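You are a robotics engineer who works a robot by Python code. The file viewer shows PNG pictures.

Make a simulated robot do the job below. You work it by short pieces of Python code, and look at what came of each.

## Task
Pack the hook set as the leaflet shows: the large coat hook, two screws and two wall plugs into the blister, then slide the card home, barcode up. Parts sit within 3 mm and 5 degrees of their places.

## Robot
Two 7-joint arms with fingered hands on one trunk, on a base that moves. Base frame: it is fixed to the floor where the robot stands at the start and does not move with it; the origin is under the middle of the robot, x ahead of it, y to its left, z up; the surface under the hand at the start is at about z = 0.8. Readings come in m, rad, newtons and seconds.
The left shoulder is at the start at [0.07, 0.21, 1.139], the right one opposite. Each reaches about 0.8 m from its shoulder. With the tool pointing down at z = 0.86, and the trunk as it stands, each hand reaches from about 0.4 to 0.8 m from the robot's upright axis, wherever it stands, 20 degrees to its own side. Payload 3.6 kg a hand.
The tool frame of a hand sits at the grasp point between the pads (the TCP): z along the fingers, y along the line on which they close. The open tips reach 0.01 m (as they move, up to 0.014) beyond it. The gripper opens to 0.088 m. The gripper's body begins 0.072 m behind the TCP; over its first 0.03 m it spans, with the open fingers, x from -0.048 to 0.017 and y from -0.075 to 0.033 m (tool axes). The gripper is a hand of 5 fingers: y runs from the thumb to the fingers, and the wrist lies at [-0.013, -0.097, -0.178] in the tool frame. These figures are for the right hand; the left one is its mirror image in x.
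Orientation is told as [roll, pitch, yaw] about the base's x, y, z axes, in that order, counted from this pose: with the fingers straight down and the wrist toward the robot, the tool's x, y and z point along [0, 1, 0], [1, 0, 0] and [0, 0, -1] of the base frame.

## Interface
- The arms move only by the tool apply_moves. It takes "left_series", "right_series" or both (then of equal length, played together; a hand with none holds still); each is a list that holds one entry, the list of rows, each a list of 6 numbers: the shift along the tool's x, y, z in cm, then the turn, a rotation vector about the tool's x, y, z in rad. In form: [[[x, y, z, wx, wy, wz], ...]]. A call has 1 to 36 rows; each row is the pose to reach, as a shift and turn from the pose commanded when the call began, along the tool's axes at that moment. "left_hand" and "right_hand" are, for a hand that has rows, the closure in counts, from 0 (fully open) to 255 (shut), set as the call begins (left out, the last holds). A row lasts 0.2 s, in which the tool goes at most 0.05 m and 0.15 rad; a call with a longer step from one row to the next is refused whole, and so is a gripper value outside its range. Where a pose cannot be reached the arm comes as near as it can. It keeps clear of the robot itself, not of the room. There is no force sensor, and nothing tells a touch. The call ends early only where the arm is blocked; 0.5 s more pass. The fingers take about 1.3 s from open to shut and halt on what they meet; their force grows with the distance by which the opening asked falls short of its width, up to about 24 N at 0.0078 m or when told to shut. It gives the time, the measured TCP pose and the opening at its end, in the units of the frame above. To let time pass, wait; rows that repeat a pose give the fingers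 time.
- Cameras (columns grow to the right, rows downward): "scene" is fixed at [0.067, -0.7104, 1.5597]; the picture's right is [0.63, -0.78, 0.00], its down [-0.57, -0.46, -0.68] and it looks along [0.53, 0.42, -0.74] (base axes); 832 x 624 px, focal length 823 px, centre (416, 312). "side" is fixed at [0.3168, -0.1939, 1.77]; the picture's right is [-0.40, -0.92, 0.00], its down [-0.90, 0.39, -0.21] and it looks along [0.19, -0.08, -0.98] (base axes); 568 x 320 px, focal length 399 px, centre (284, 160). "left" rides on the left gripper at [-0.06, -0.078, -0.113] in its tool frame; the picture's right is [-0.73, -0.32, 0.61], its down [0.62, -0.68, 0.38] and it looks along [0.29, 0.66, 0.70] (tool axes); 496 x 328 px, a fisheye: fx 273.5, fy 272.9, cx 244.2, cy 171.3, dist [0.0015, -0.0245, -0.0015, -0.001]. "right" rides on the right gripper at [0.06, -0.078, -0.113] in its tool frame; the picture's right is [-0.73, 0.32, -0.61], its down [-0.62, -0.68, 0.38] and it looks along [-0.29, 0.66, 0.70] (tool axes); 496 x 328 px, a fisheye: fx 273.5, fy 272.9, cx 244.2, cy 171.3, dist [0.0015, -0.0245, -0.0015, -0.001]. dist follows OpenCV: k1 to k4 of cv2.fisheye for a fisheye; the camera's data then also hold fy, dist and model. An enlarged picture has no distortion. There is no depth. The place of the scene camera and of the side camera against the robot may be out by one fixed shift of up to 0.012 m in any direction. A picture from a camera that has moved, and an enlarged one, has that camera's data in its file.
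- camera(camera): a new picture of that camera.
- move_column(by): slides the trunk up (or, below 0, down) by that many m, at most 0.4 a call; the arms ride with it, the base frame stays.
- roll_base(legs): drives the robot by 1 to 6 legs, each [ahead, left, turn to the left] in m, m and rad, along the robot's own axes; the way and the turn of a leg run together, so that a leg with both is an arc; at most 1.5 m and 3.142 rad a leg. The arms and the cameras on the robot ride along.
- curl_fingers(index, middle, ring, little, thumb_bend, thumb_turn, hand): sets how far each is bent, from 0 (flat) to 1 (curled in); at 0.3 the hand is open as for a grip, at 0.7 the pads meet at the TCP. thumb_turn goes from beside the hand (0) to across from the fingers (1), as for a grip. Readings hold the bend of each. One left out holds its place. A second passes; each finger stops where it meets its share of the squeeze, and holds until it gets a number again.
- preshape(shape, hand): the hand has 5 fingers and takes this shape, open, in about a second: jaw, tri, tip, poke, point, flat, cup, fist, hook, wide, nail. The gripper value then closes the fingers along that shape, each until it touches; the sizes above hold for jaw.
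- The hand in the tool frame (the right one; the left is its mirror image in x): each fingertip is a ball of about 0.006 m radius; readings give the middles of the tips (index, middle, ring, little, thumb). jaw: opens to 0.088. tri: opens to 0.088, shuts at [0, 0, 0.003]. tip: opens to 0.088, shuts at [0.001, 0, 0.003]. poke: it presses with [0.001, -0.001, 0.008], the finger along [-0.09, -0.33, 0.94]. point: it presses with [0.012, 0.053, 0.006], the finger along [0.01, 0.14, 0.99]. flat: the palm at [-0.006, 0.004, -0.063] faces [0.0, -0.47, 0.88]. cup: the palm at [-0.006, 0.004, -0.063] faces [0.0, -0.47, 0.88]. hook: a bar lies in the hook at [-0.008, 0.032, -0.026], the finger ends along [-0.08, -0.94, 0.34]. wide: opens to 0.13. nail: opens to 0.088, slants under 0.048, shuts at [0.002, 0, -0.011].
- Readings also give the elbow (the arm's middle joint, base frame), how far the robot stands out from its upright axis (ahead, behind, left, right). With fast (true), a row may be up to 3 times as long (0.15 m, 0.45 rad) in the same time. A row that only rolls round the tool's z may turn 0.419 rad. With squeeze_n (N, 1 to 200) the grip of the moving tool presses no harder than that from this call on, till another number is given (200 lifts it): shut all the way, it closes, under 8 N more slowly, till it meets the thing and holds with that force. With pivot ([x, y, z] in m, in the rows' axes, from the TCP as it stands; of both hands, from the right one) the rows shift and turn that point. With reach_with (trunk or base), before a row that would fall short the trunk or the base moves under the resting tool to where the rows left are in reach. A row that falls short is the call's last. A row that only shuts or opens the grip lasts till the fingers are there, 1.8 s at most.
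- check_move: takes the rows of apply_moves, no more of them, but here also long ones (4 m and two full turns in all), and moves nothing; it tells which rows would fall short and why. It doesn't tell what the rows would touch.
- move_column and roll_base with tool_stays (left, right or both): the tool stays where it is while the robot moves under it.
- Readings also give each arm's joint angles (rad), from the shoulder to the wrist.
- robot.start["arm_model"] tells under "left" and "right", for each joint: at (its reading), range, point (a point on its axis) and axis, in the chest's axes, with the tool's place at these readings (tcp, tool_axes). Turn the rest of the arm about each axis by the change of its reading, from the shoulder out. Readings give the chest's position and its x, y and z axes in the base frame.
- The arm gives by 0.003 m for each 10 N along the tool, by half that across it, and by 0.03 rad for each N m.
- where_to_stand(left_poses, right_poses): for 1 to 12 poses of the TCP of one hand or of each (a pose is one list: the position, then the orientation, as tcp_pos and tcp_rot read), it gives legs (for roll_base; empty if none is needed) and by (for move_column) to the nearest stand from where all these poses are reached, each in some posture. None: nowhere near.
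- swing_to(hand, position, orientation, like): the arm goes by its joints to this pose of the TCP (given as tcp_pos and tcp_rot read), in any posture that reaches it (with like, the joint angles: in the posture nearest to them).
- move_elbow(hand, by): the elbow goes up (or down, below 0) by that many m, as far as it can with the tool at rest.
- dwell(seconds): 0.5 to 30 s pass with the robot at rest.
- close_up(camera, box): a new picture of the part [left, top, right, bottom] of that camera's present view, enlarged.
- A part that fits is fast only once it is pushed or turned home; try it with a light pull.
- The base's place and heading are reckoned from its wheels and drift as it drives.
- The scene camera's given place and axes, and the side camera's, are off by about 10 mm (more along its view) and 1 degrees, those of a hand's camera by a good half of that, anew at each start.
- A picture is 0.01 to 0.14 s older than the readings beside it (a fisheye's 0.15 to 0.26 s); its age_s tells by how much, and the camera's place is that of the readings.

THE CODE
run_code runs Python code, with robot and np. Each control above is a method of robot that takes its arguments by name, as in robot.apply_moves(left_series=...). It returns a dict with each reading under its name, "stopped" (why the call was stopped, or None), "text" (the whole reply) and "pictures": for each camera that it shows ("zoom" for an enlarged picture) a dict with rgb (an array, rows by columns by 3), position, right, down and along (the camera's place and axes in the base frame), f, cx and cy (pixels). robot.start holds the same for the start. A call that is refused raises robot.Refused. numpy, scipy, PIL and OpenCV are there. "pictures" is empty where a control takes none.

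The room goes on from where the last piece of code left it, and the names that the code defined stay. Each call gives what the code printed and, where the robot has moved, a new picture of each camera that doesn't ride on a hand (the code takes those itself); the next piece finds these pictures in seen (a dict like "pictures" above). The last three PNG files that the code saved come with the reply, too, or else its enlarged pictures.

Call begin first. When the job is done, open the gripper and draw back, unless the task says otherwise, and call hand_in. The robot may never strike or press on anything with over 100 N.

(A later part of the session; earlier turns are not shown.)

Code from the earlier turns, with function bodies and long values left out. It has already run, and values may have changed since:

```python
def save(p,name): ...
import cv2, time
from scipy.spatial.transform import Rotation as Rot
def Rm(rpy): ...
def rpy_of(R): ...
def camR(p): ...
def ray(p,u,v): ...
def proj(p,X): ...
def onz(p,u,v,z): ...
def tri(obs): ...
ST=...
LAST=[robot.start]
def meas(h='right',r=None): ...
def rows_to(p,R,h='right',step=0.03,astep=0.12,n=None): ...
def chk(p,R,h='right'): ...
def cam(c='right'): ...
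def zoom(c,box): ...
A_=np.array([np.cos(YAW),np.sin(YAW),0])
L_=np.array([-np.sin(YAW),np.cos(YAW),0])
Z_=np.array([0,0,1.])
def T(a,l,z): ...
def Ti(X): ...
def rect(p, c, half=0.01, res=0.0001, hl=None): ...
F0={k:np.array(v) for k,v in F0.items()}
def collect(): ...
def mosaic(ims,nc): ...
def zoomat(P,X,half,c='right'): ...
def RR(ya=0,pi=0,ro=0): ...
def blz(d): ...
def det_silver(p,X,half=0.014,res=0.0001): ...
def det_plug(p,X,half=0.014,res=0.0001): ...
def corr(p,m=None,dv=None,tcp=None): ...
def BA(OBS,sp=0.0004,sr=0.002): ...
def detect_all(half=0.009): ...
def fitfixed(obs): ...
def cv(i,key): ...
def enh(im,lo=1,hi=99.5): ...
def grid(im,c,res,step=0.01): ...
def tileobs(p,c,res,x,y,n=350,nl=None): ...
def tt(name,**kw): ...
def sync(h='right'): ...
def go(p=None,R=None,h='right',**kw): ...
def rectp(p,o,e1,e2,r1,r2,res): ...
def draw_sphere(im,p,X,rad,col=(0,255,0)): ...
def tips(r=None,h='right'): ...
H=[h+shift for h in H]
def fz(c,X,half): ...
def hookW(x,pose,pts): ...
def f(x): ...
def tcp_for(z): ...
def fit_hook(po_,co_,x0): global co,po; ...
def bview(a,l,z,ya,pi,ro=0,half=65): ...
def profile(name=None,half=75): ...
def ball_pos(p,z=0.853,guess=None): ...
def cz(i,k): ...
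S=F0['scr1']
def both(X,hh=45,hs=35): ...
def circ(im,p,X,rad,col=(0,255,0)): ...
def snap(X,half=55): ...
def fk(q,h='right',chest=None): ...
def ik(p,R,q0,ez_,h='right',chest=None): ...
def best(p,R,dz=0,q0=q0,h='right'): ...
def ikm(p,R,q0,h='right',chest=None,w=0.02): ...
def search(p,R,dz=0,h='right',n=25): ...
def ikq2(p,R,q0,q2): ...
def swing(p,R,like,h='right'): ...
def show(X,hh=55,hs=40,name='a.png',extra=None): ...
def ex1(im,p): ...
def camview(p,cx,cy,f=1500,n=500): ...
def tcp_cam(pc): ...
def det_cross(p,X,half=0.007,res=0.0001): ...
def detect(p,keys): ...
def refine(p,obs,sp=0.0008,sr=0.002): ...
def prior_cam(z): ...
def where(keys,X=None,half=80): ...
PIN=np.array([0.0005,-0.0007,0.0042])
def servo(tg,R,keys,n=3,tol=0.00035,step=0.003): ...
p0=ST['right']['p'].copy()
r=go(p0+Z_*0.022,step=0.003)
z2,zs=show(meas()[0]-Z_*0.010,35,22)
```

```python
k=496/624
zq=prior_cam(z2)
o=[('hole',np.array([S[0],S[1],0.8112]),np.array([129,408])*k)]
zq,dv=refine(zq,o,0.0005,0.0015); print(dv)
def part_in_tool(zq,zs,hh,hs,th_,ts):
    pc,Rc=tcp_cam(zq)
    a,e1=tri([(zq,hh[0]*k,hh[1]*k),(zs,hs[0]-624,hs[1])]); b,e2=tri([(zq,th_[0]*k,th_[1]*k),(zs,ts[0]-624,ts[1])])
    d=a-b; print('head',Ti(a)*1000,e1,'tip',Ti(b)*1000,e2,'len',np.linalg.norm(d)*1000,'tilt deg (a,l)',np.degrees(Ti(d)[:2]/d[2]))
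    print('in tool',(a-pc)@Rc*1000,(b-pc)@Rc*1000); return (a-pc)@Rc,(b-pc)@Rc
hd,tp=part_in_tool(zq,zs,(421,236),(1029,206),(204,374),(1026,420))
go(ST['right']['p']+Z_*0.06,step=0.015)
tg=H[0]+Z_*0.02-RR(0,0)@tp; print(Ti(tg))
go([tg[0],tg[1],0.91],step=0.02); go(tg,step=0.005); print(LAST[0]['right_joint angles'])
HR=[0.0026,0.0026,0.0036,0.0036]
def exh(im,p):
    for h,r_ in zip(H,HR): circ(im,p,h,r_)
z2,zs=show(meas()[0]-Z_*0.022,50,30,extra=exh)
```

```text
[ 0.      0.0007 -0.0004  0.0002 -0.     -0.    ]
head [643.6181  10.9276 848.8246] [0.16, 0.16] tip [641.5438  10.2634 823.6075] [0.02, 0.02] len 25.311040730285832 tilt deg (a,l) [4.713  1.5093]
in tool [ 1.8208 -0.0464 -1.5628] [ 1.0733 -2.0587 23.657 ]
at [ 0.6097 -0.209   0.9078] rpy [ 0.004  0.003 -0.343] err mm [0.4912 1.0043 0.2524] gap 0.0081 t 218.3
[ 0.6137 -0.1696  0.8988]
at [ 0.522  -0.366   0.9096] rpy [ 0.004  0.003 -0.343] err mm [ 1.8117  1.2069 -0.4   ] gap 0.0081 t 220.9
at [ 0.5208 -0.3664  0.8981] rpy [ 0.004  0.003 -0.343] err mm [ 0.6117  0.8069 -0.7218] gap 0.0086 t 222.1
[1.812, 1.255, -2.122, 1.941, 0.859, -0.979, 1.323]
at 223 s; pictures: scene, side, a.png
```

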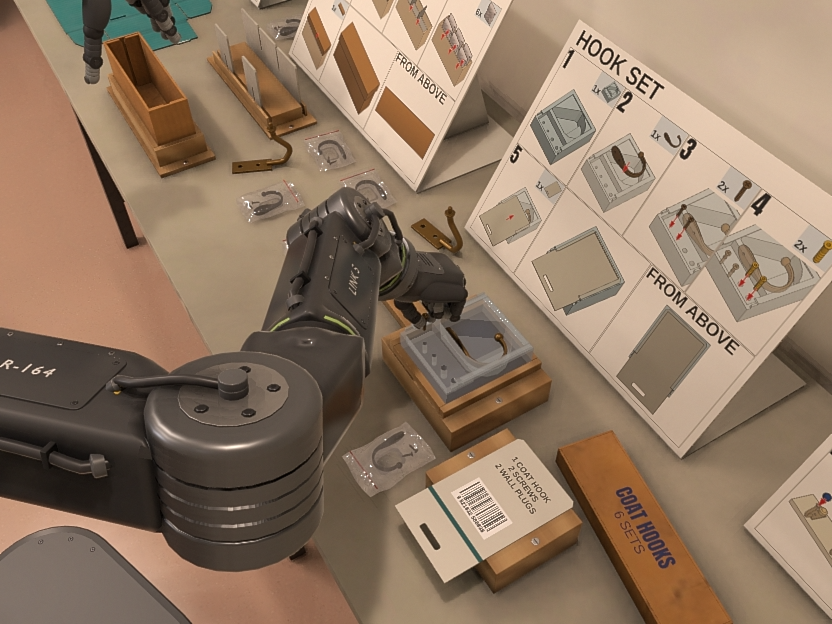

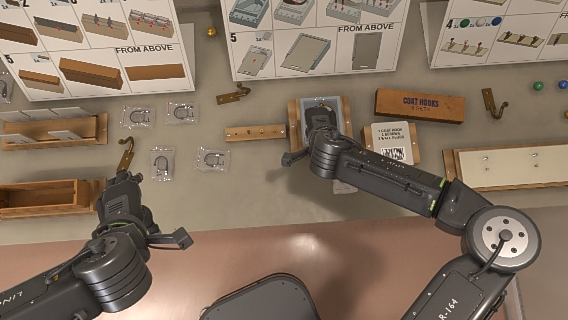

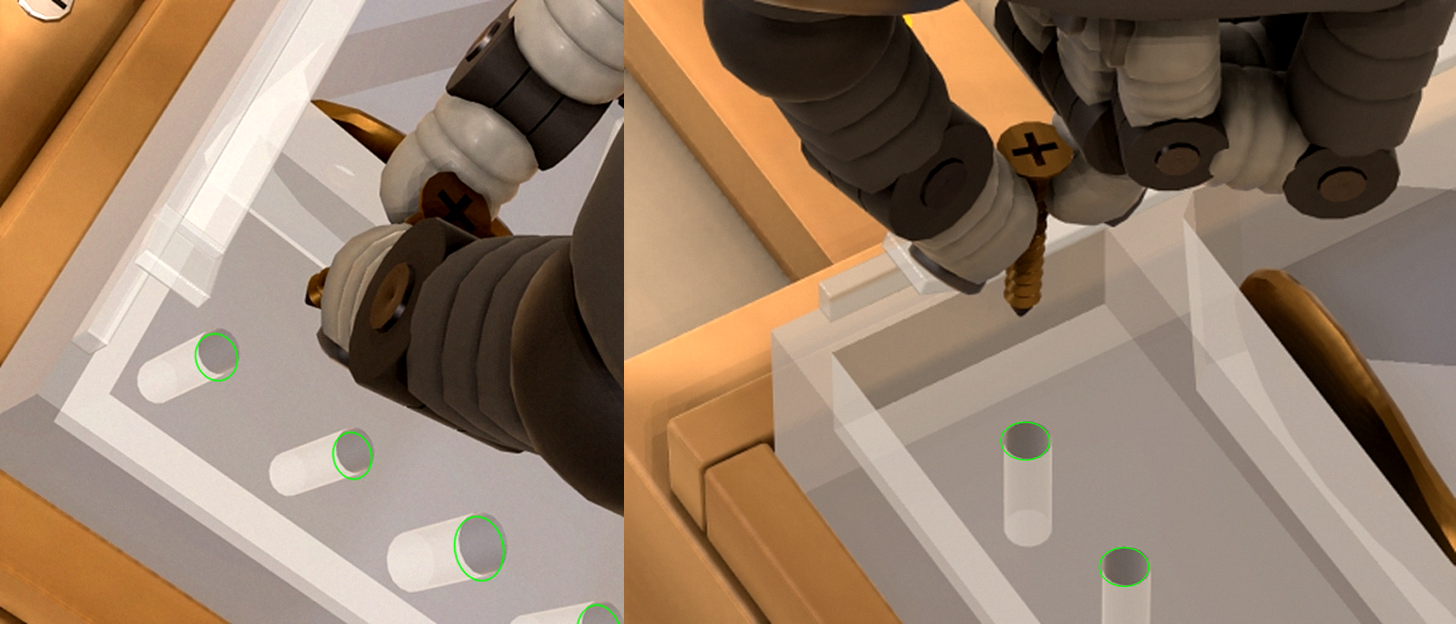

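```python
def det_hole(p,X,rad,srch=0.0015,res=0.0001):
    half=rad+srch+0.001; im=rect(p,X,half,res); g=cv2.GaussianBlur(im.astype(np.float32).mean(2),(0,0),1.0); n=(g.shape[0]-1)//2
    t=np.linspace(0,2*np.pi,72,endpoint=False); m=int(srch/res); best=(-1,)
    dx,dy=np.meshgrid(np.arange(-m,m+1),np.arange(-m,m+1))
    def samp(r): return cv2.remap(g,(n+dx.reshape(-1,1)+r/res*np.cos(t)).astype(np.float32),(n+dy.reshape(-1,1)+r/res*np.sin(t)).astype(np.float32),cv2.INTER_LINEAR)
    sc=np.clip(samp(rad+0.0002)-samp(rad-0.0002),-3,12).mean(1); i=np.argmax(sc)
    return X-dy.ravel()[i]*res*A_-dx.ravel()[i]*res*L_,sc[i]
HR=[0.0026,0.0026,0.0036,0.0036]
def whereH(idx,X=None,half=62):
    z=prior_cam(snap(meas()[0]+T(-0.005,0.0,-0.022) if X is None else X,half)); o=detect(z,['nL'])
    for i in idx:
        u,v=proj(z,H[i])[0]
        if 25<u<470 and 25<v<470:
            Y,sc=det_hole(z,H[i],HR[i])
            if sc>3: o.append((f'h{i}:{sc:.0f}',H[i],proj(z,Y)[0]))
    q,dv=refine(z,o,0.0005,0.0015); pc=tcp_cam(q)[0]
    print([k for k,_,_ in o],'dv',np.round(dv[:3]*1000,2),'tcp cam',np.round(Ti(pc)*1000,2),'read',np.round(Ti(meas()[0])*1000,2),'cmd',np.round(Ti(ST['right']['p'])*1000,2)); return q
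def upright(hd,tp,R):
    d=R@(hd-tp); d/=np.linalg.norm(d); ax=np.cross(d,Z_); return Rot.from_rotvec(ax/np.linalg.norm(ax)*np.arcsin(np.linalg.norm(ax))).as_matrix()@R
def ex_part(hd,tp,q,rad=0.004):
    pc,Rc=tcp_cam(q); a=pc+Rc@hd; b=pc+Rc@tp
    def ex(im,p):
        for h,r_ in zip(H,HR): circ(im,p,h,r_)
        circ(im,p,a,rad,(255,0,0)); u,v=proj(p,b)[0]; cv2.drawMarker(im,(int(round(u)),int(round(v))),(255,0,0),0,10)
    return ex
def show2(q,zs,ex,name='a.png'):
    ims=[]
    for p in (q,zs):
        im=np.ascontiguousarray(enh(p['rgb']))
        if ex: ex(im,p)
        ims.append(im)
    ims[0]=cv2.resize(ims[0],(624,624),interpolation=cv2.INTER_CUBIC); save(np.hstack(ims),name)
q=whereH([0,1,2]); pc,Rc=tcp_cam(q)
Ru=upright(hd,tp,Rc)@Rc.T@ST['right']['R']; print(rpy_of(Ru))
tg=H[0]+Z_*0.008-Ru@tp; go(tg,Ru,step=0.004,astep=0.03)
tg=H[0]+Z_*0.003-Ru@tp; go(tg,Ru,step=0.002)
q=whereH([1,2]); pc,Rc=tcp_cam(q); print('tip-hole',Ti(pc+Rc@tp-H[0])*1000)
zs=fz('scene',H[0]+Z_*0.012,22); show2(q,zs,ex_part(hd,tp,q))
```

```text
['nL', 'h0:9', 'h1:9', 'h2:9'] dv [-0.52 -0.03 -0.19] tcp cam [ 613.48 -169.31  898.3 ] read [ 614.16 -168.74  898.1 ] cmd [ 613.72 -169.64  898.82]
[ 0.0261 -0.0811 -0.3461]
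at [ 0.5177 -0.3671  0.8867] rpy [ 0.026 -0.081 -0.344] err mm [-0.4704  0.0374 -0.1749] gap 0.0087 t 224.3
at [ 0.5182 -0.3659  0.8827] rpy [ 0.026 -0.081 -0.343] err mm [0.0296 1.2374 0.8251] gap 0.008 t 225.3
['h1:6', 'h2:9'] dv [-0.35 -0.37 -0.15] tcp cam [ 611.44 -170.23  882.19] read [ 611.41 -169.09  882.5 ] cmd [ 611.8  -170.26  881.87]
tip-hole [-0.3887  0.0261  3.3117]
at 226 s; pictures: scene, side, a.png
```

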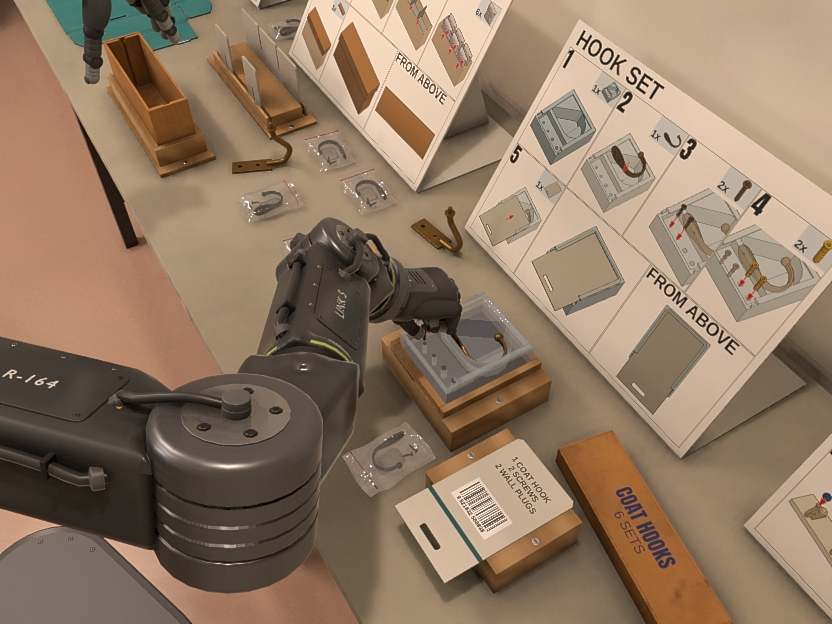

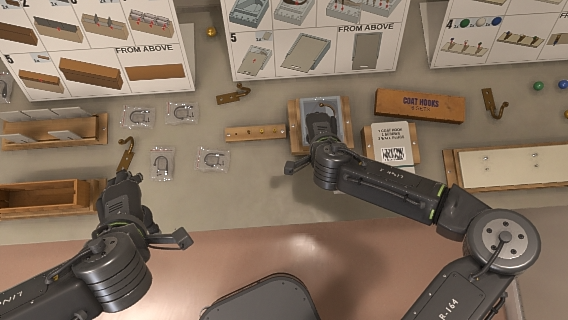

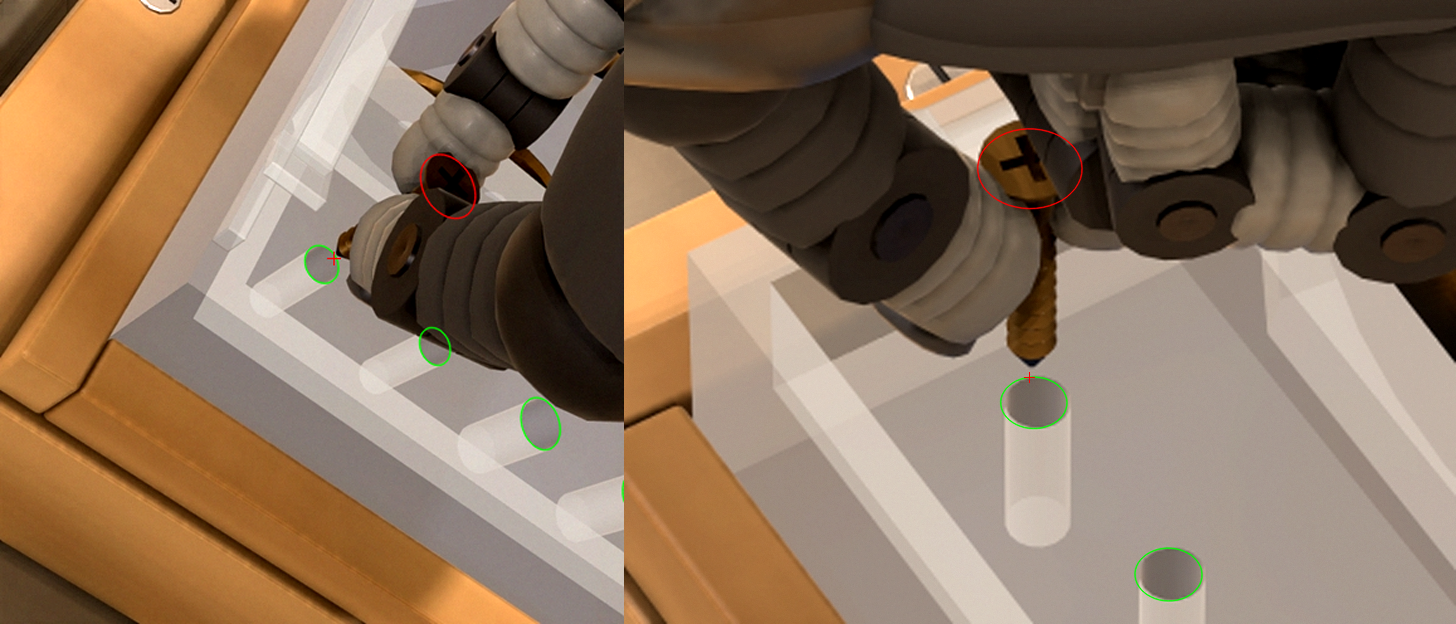

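```python
zh=snap(H[0]+Z_*0.006,27); zh2=dict(zh); 
for kk in ('position','right','down','along'): zh2[kk]=q[kk]
show2(zh2,zs,None)
hd2,tp2=part_in_tool(q,zs,(450,182),(1021,164),(337,252),(1032,368)); print(Ti(H[0])*1000)
```

```text
head [ 610.838  -168.1777  884.6221] [0.27, 0.27] tip [ 611.6795 -168.3831  859.2858] [0.06, 0.06] len 25.351133229215204 tilt deg (a,l) [-1.9031  0.4645]
in tool [ 2.1148 -0.4007 -2.4215] [ 1.2538 -1.5926 22.887 ]
[ 611.6658 -168.5702  855.1648]
at 226 s; pictures: scene, side, a.png
```

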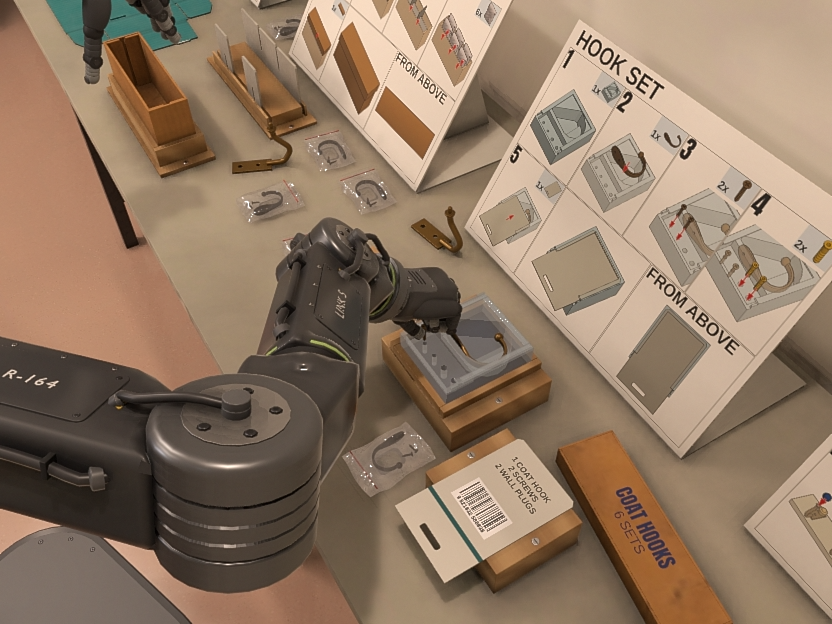

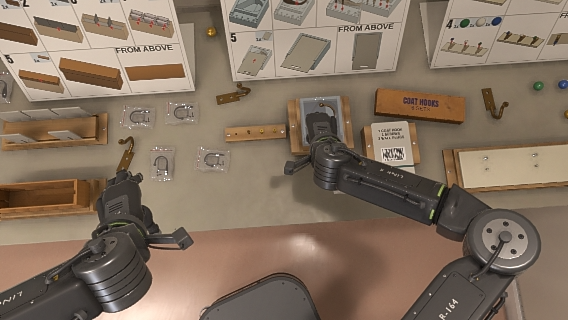

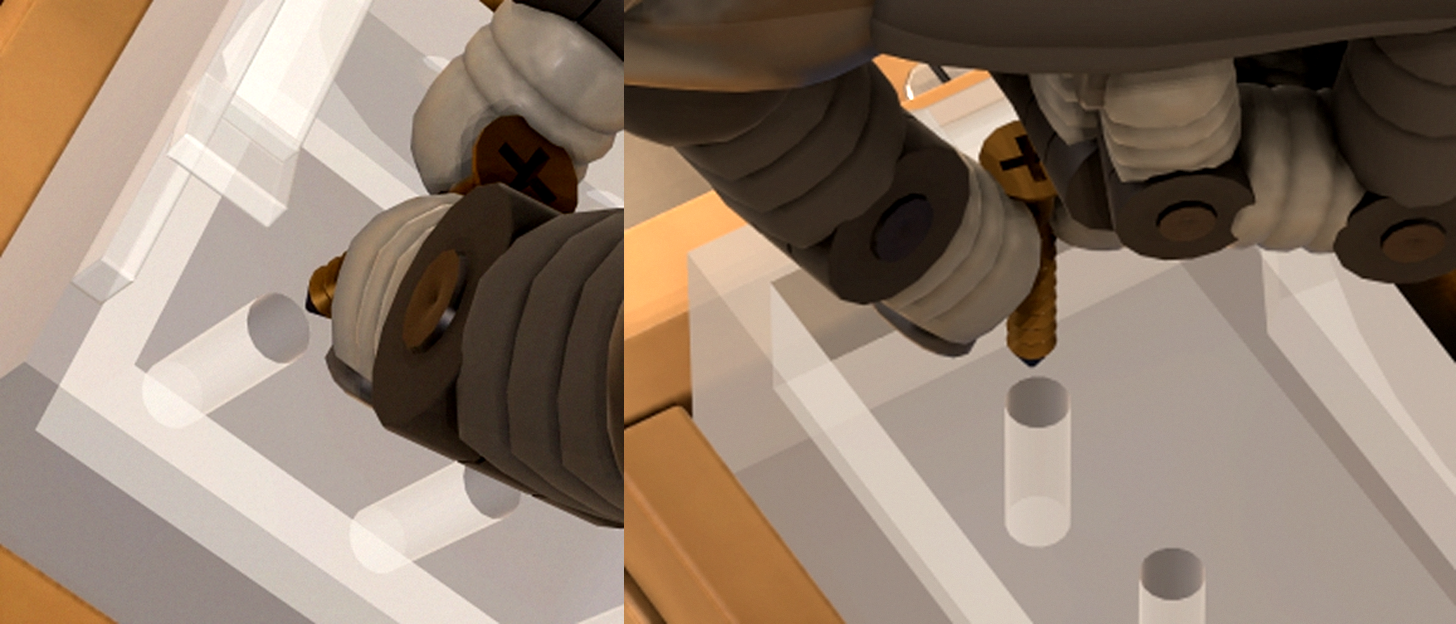

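```python
p0=ST['right']['p'].copy(); ims=[]
for dz in (0.007,0.011):
    r=go(p0-Z_*dz,step=0.0015); print(r['right_fingertips'][0],r['right_fingertips'][4])
    z2,zs=both(H[0]+Z_*0.008,32,22); ims.append(np.hstack([cv2.resize(enh(z2['rgb']),(624,624)),enh(zs['rgb'])]))
save(np.vstack(ims),'a.png')
```

```text
at [ 0.5175 -0.3666  0.8749] rpy [ 0.026 -0.081 -0.344] err mm [-0.6704  0.5374  0.0251] gap 0.0086 t 227.6
[0.0015, 0.0066, 0.0025] [0.0007, -0.0068, 0.0011]
at [ 0.5172 -0.3671  0.871 ] rpy [ 0.026 -0.081 -0.343] err mm [-0.9704  0.0374  0.1251] gap 0.0086 t 229.0
[0.0015, 0.0066, 0.0025] [0.0007, -0.0068, 0.0011]
at 229 s; pictures: scene, side, a.png
```

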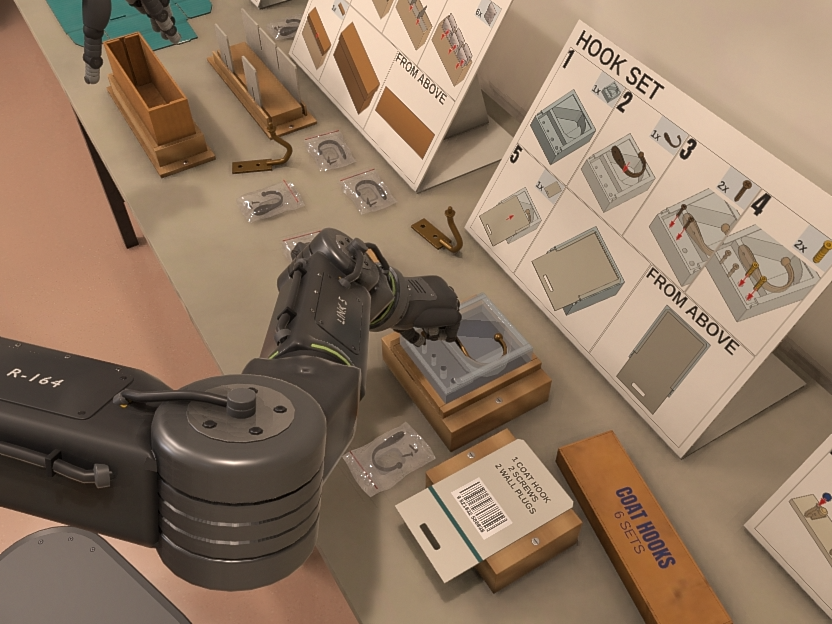

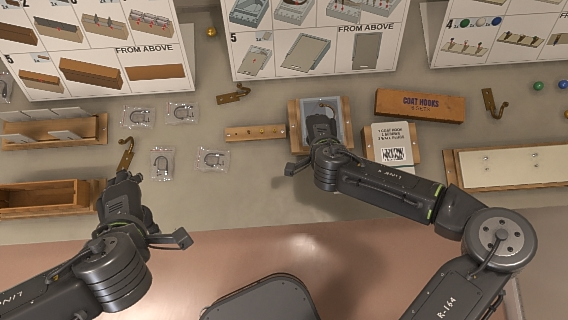

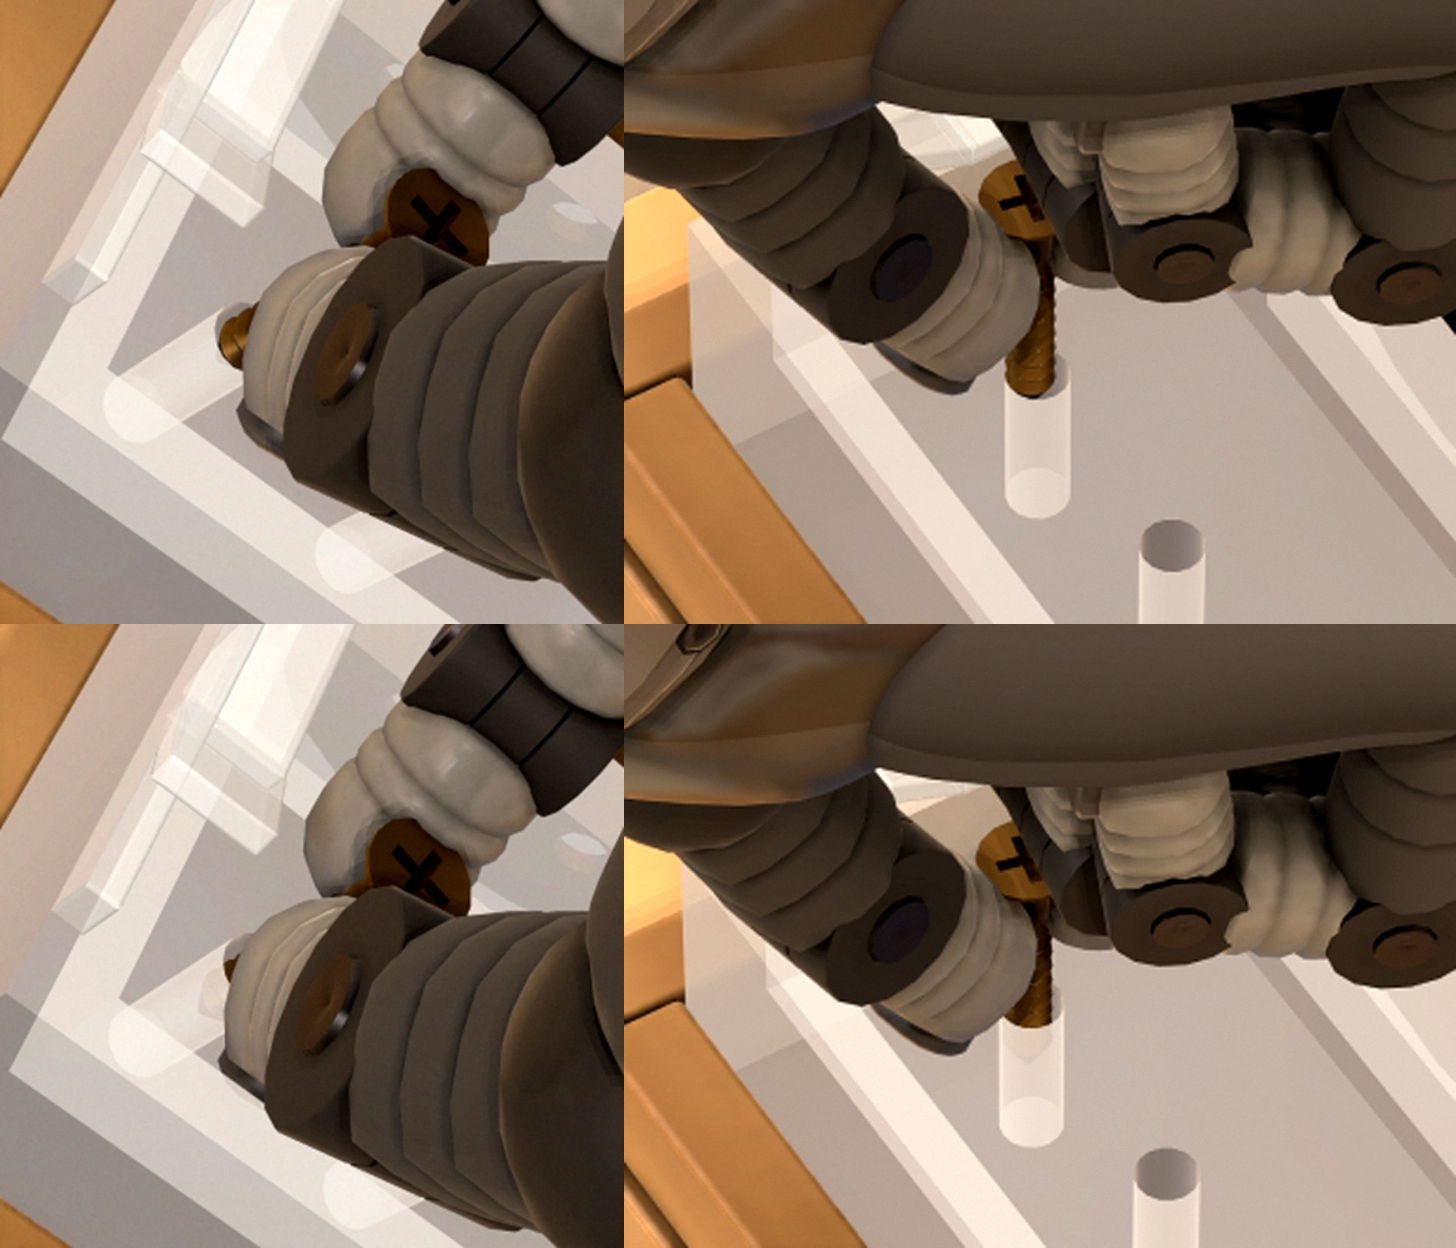

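```python
p1=ST['right']['p']+T(0.0006,0,0.002); go(p1,step=0.002)
r=go(grip=227,hold=4); print(r['right_fingertips'][0],r['right_fingertips'][4])
z2,zs=both(H[0]+Z_*0.008,32,22); a=np.hstack([cv2.resize(enh(z2['rgb']),(624,624)),enh(zs['rgb'])])
go(p1+Z_*0.025,step=0.003)
z2,zs=both(H[0]+Z_*0.008,32,22); b=np.hstack([cv2.resize(enh(z2['rgb']),(624,624)),enh(zs['rgb'])])
save(np.vstack([a,b]),'a.png')
```

```text
at [ 0.5189 -0.3675  0.872 ] rpy [ 0.026 -0.081 -0.344] err mm [ 0.1649 -0.1597 -0.8749] gap 0.0086 t 230.1
at [ 0.5191 -0.3676  0.8725] rpy [ 0.026 -0.081 -0.344] err mm [ 0.3649 -0.2597 -0.3749] gap 0.0103 t 231.3
[0.0006, 0.0072, 0.0018] [0.0009, -0.0081, 0.0008]
at [ 0.5188 -0.3683  0.897 ] rpy [ 0.026 -0.081 -0.343] err mm [ 0.0649 -0.9597 -0.8749] gap 0.0103 t 234.0
at 235 s; pictures: scene, side, a.png
```

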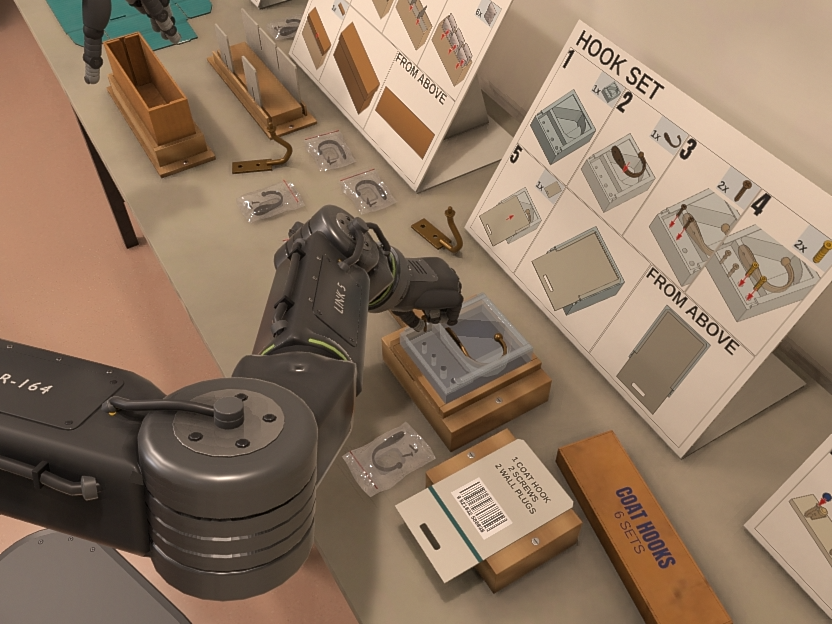

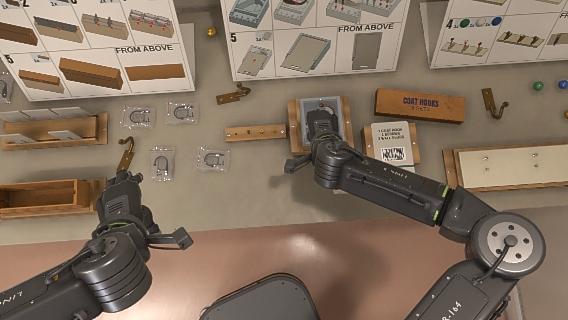

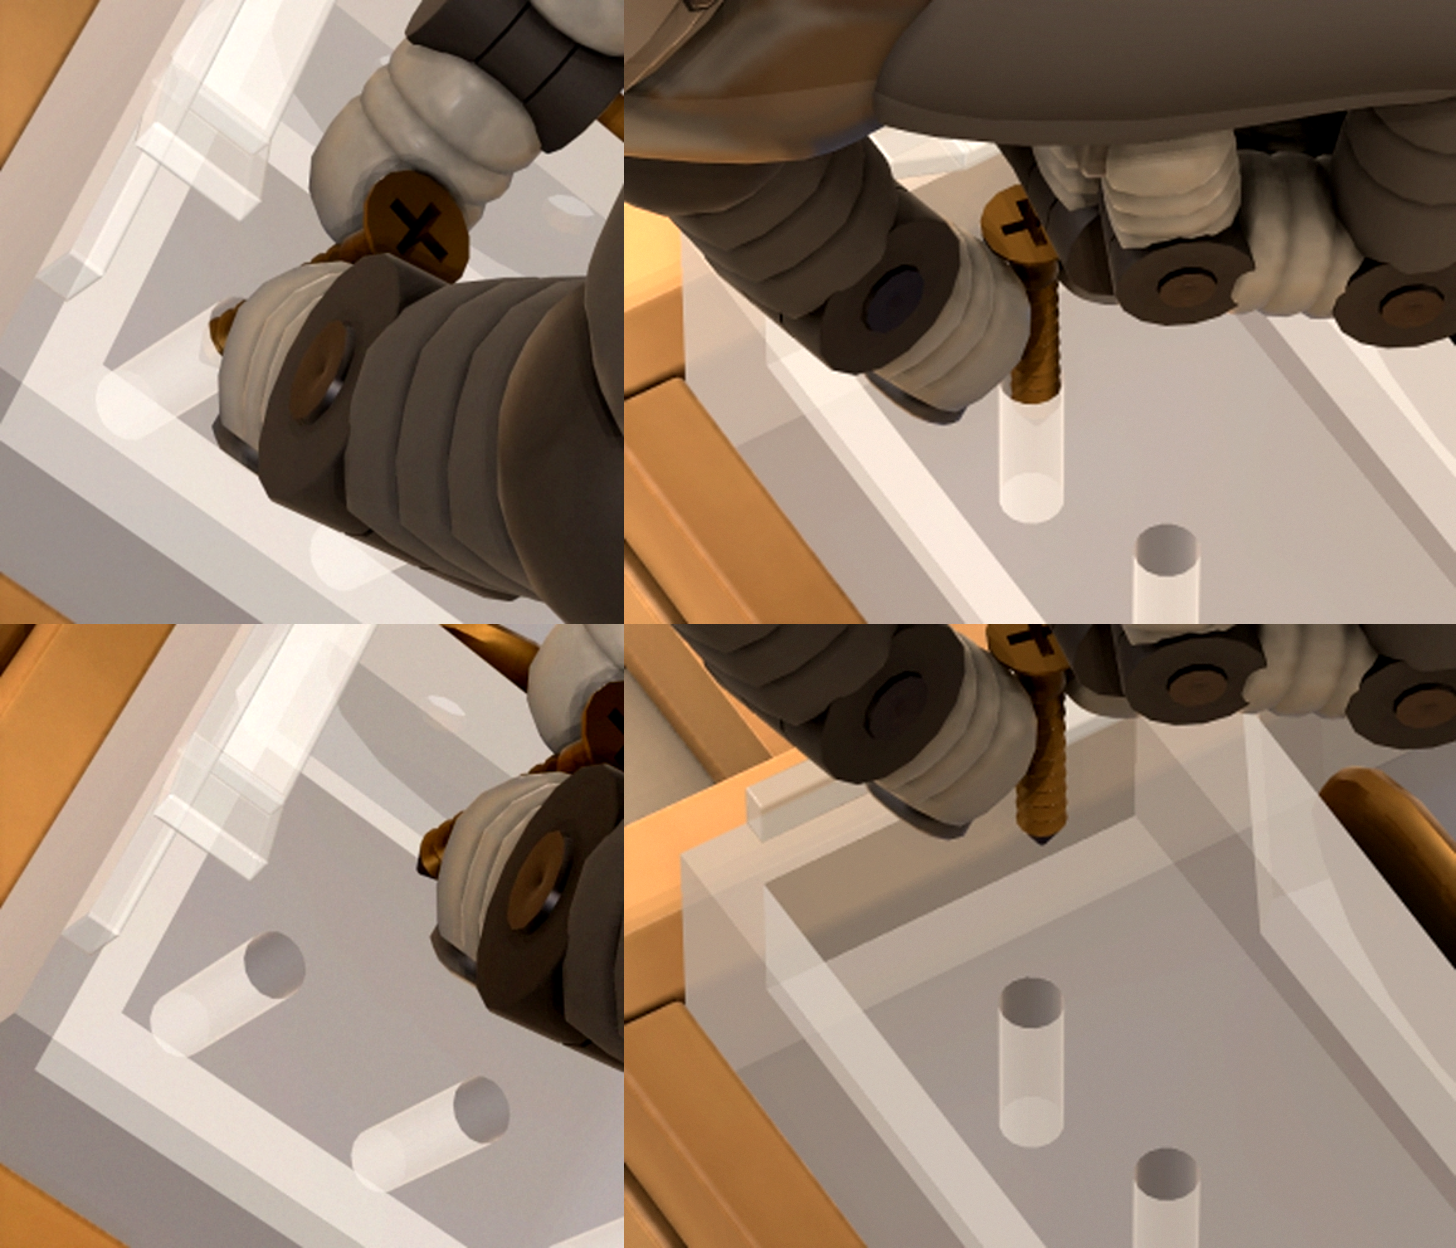

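```python
def updH(idx):
    global H
    zz=fz('scene',(H[1]+H[2])/2,35); d=[]
    for i in idx:
        Y,sc=det_hole(zz,H[i],HR[i]); print(i,np.round(Ti(Y-H[i])*1000,2),round(float(sc),1))
        if sc>3: d.append(Y-H[i])
    d=np.mean(d,0); H=[h+d for h in H]; return d
updH([0,1,2])
z2b=z2
q=whereH([0,1,2]); zh=dict(z2b)
for kk in ('position','right','down','along'): zh[kk]=q[kk]
pc,Rc=tcp_cam(q)
b,e=tri([(zh,418*k,245*k),(zs,1043-624,221)]); print(Ti(b-H[0])*1000,e,(b-pc)@Rc*1000)
d=H[0]+Z_*0.004-b
go(ST['right']['p']+d,step=0.002)
q=whereH([1,2]); zh=snap(H[0]+Z_*0.012,32)
for kk in ('position','right','down','along'): zh[kk]=q[kk]
zs=fz('scene',H[0]+Z_*0.012,22); show2(zh,zs,exh)
```

```text
0 [-0.4 -0.1  0. ] 10.7
1 [-0.3 -0.1  0. ] 10.7
2 [-0.2 -0.4  0. ] 9.8
['nL', 'h0:9', 'h1:9', 'h2:9'] dv [-0.38  0.24 -0.13] tcp cam [ 611.96 -170.75  897.31] read [ 612.73 -171.27  897.  ] cmd [ 612.4  -170.26  897.87]
[ 0.8769 -0.231  18.9166] [0.07, 0.07] [ 1.134  -1.5813 23.2169]
at [ 0.5172 -0.3665  0.8827] rpy [ 0.026 -0.081 -0.344] err mm [-0.788   0.3264 -0.2582] gap 0.0103 t 237.0
['h1:5', 'h2:7'] dv [ 0.06 -0.26 -0.27] tcp cam [ 611.11 -170.12  882.25] read [ 610.64 -169.89  882.6 ] cmd [ 611.53 -170.03  882.96]
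at 238 s; pictures: scene, side, a.png
```

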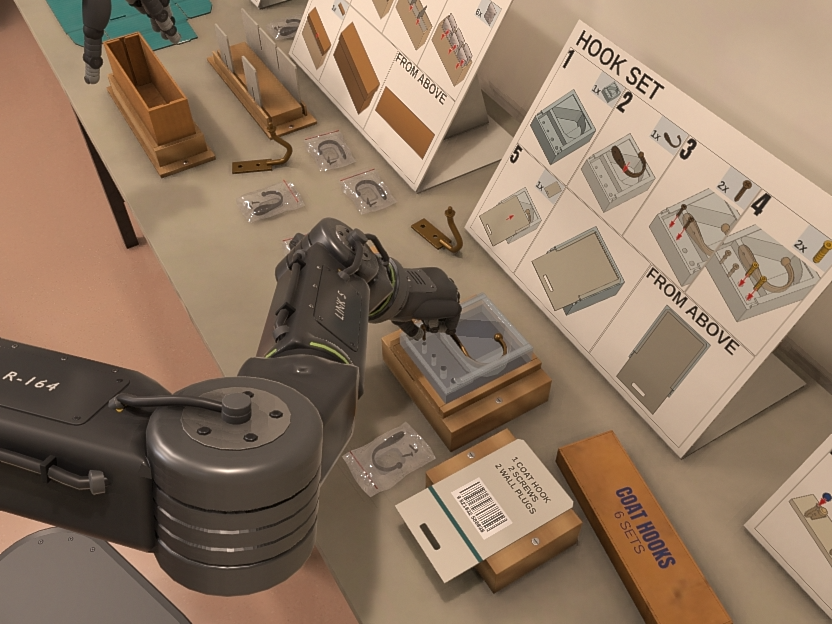

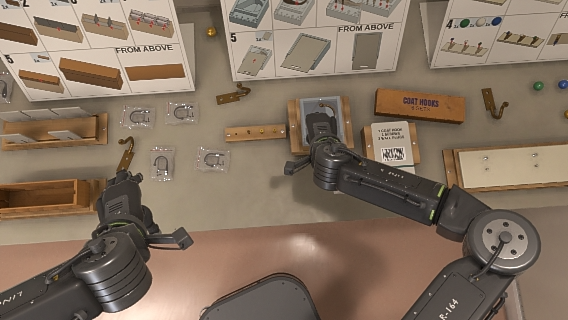

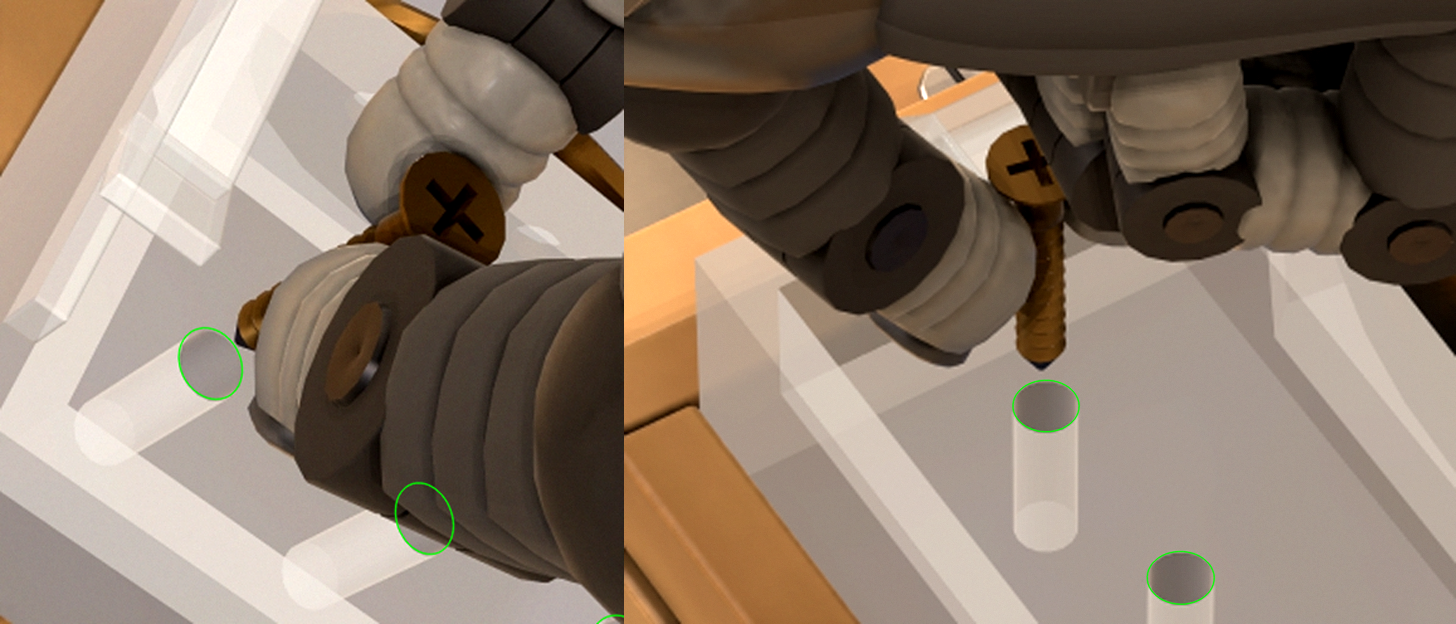

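```python
p1=ST['right']['p']-Z_*0.009+T(0.0003,0,0); go(p1,step=0.0015)
def pair(X,hh=32,hs=22):
    z2,zs=both(X,hh,hs); return np.hstack([cv2.resize(enh(z2['rgb']),(624,624)),enh(zs['rgb'])])
a=pair(H[0]+Z_*0.008)
r=go(grip=217,hold=3); print(r['right_fingertips'][0],r['right_fingertips'][4])
b=pair(H[0]+Z_*0.008)
save(np.vstack([a,b]),'a.png')
```

```text
at [ 0.5186 -0.367   0.8742] rpy [ 0.026 -0.081 -0.344] err mm [ 0.3297 -0.0721  0.2418] gap 0.0103 t 239.6
at [ 0.5187 -0.3671  0.8746] rpy [ 0.027 -0.083 -0.343] err mm [ 0.4297 -0.1721  0.6418] gap 0.0113 t 241.6
[-0.0003, 0.0118, 0.0035] [-0.0001, -0.0109, 0.0017]
at 242 s; pictures: scene, side, a.png
```

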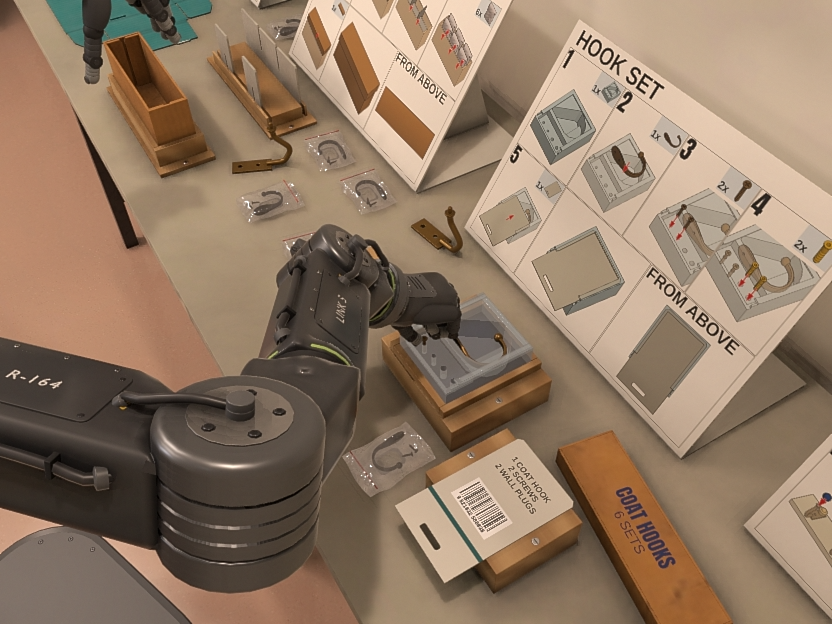

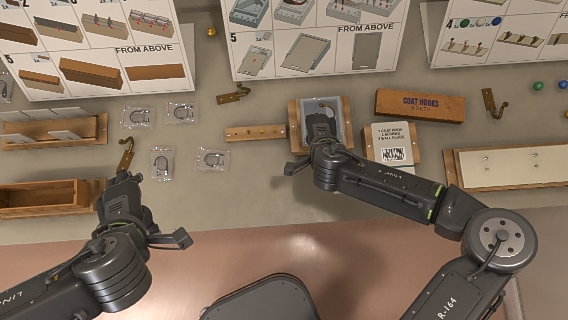

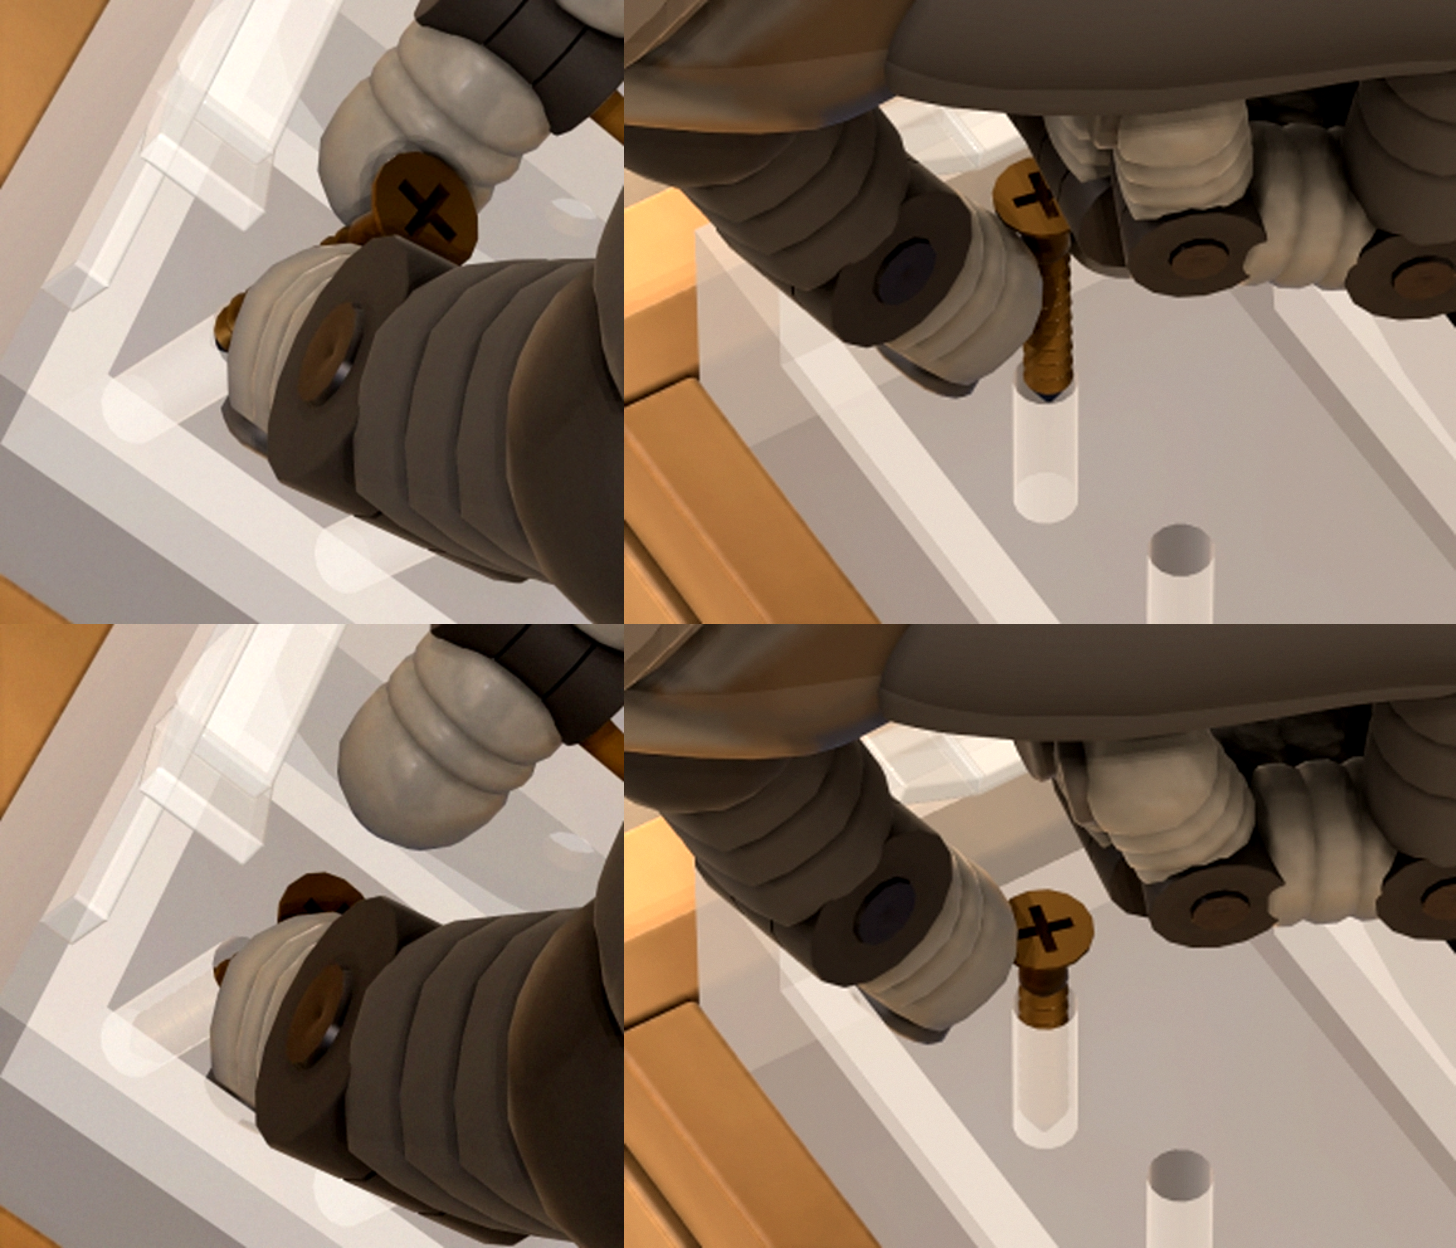

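```python
go(ST['right']['p']+Z_*0.035,step=0.006)
save(enh(fz('scene',H[1]+Z_*0.005,25)['rgb']),'b.png')
S=F0['scr2']
go([S[0],S[1],0.91],RR(0,0),grip=208,astep=0.05); go([S[0],S[1],0.84],RR(0,0),step=0.012)
tg=S-Z_*0.0045-RR(0,0)@PIN; print(Ti(tg)*1000)
go(tg+Z_*0.005,step=0.004); q,pc=where(['sL','scr2'])
e=tg+Z_*0.005-pc
go(tg+e*0.7,step=0.002); q,pc=where(['sL','scr2'])
z2,zs=show(S,35,22)
```

```text
at [ 0.5179 -0.3673  0.9076] rpy [ 0.027 -0.08  -0.344] err mm [-0.3703 -0.3721 -1.3582] gap 0.0141 t 243.8
at [ 0.5972 -0.2394  0.9099] rpy [ 0.001  0.003 -0.344] err mm [ 0.0502 -1.0158 -0.1   ] gap 0.016 t 245.6
at [ 0.5966 -0.2384  0.8414] rpy [ 0.001  0.001 -0.343] err mm [-0.5498 -0.0158  1.4   ] gap 0.016 t 247.3
[643.2838 -22.8834 825.5111]
at [ 0.5978 -0.2387  0.8319] rpy [ 0.001  0.001 -0.343] err mm [0.1605 0.3915 1.3889] gap 0.016 t 248.4
['sL', 'scr2'] dv [-0.05  0.96 -0.39] tcp cam [642.85 -21.65 830.72] read [643.3  -22.46 831.8 ] cmd [643.28 -22.88 830.51]
at [ 0.5967 -0.239   0.825 ] rpy [ 0.001  0.    -0.343] err mm [-0.9329  1.0046 -0.3672] gap 0.016 t 250.0
['sL', 'scr2'] dv [0.36 0.33 0.25] tcp cam [643.08 -23.05 825.46] read [642.44 -23.3  825.  ] cmd [643.59 -23.74 825.37]
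at 251 s; pictures: scene, side, b.png, a.png
```

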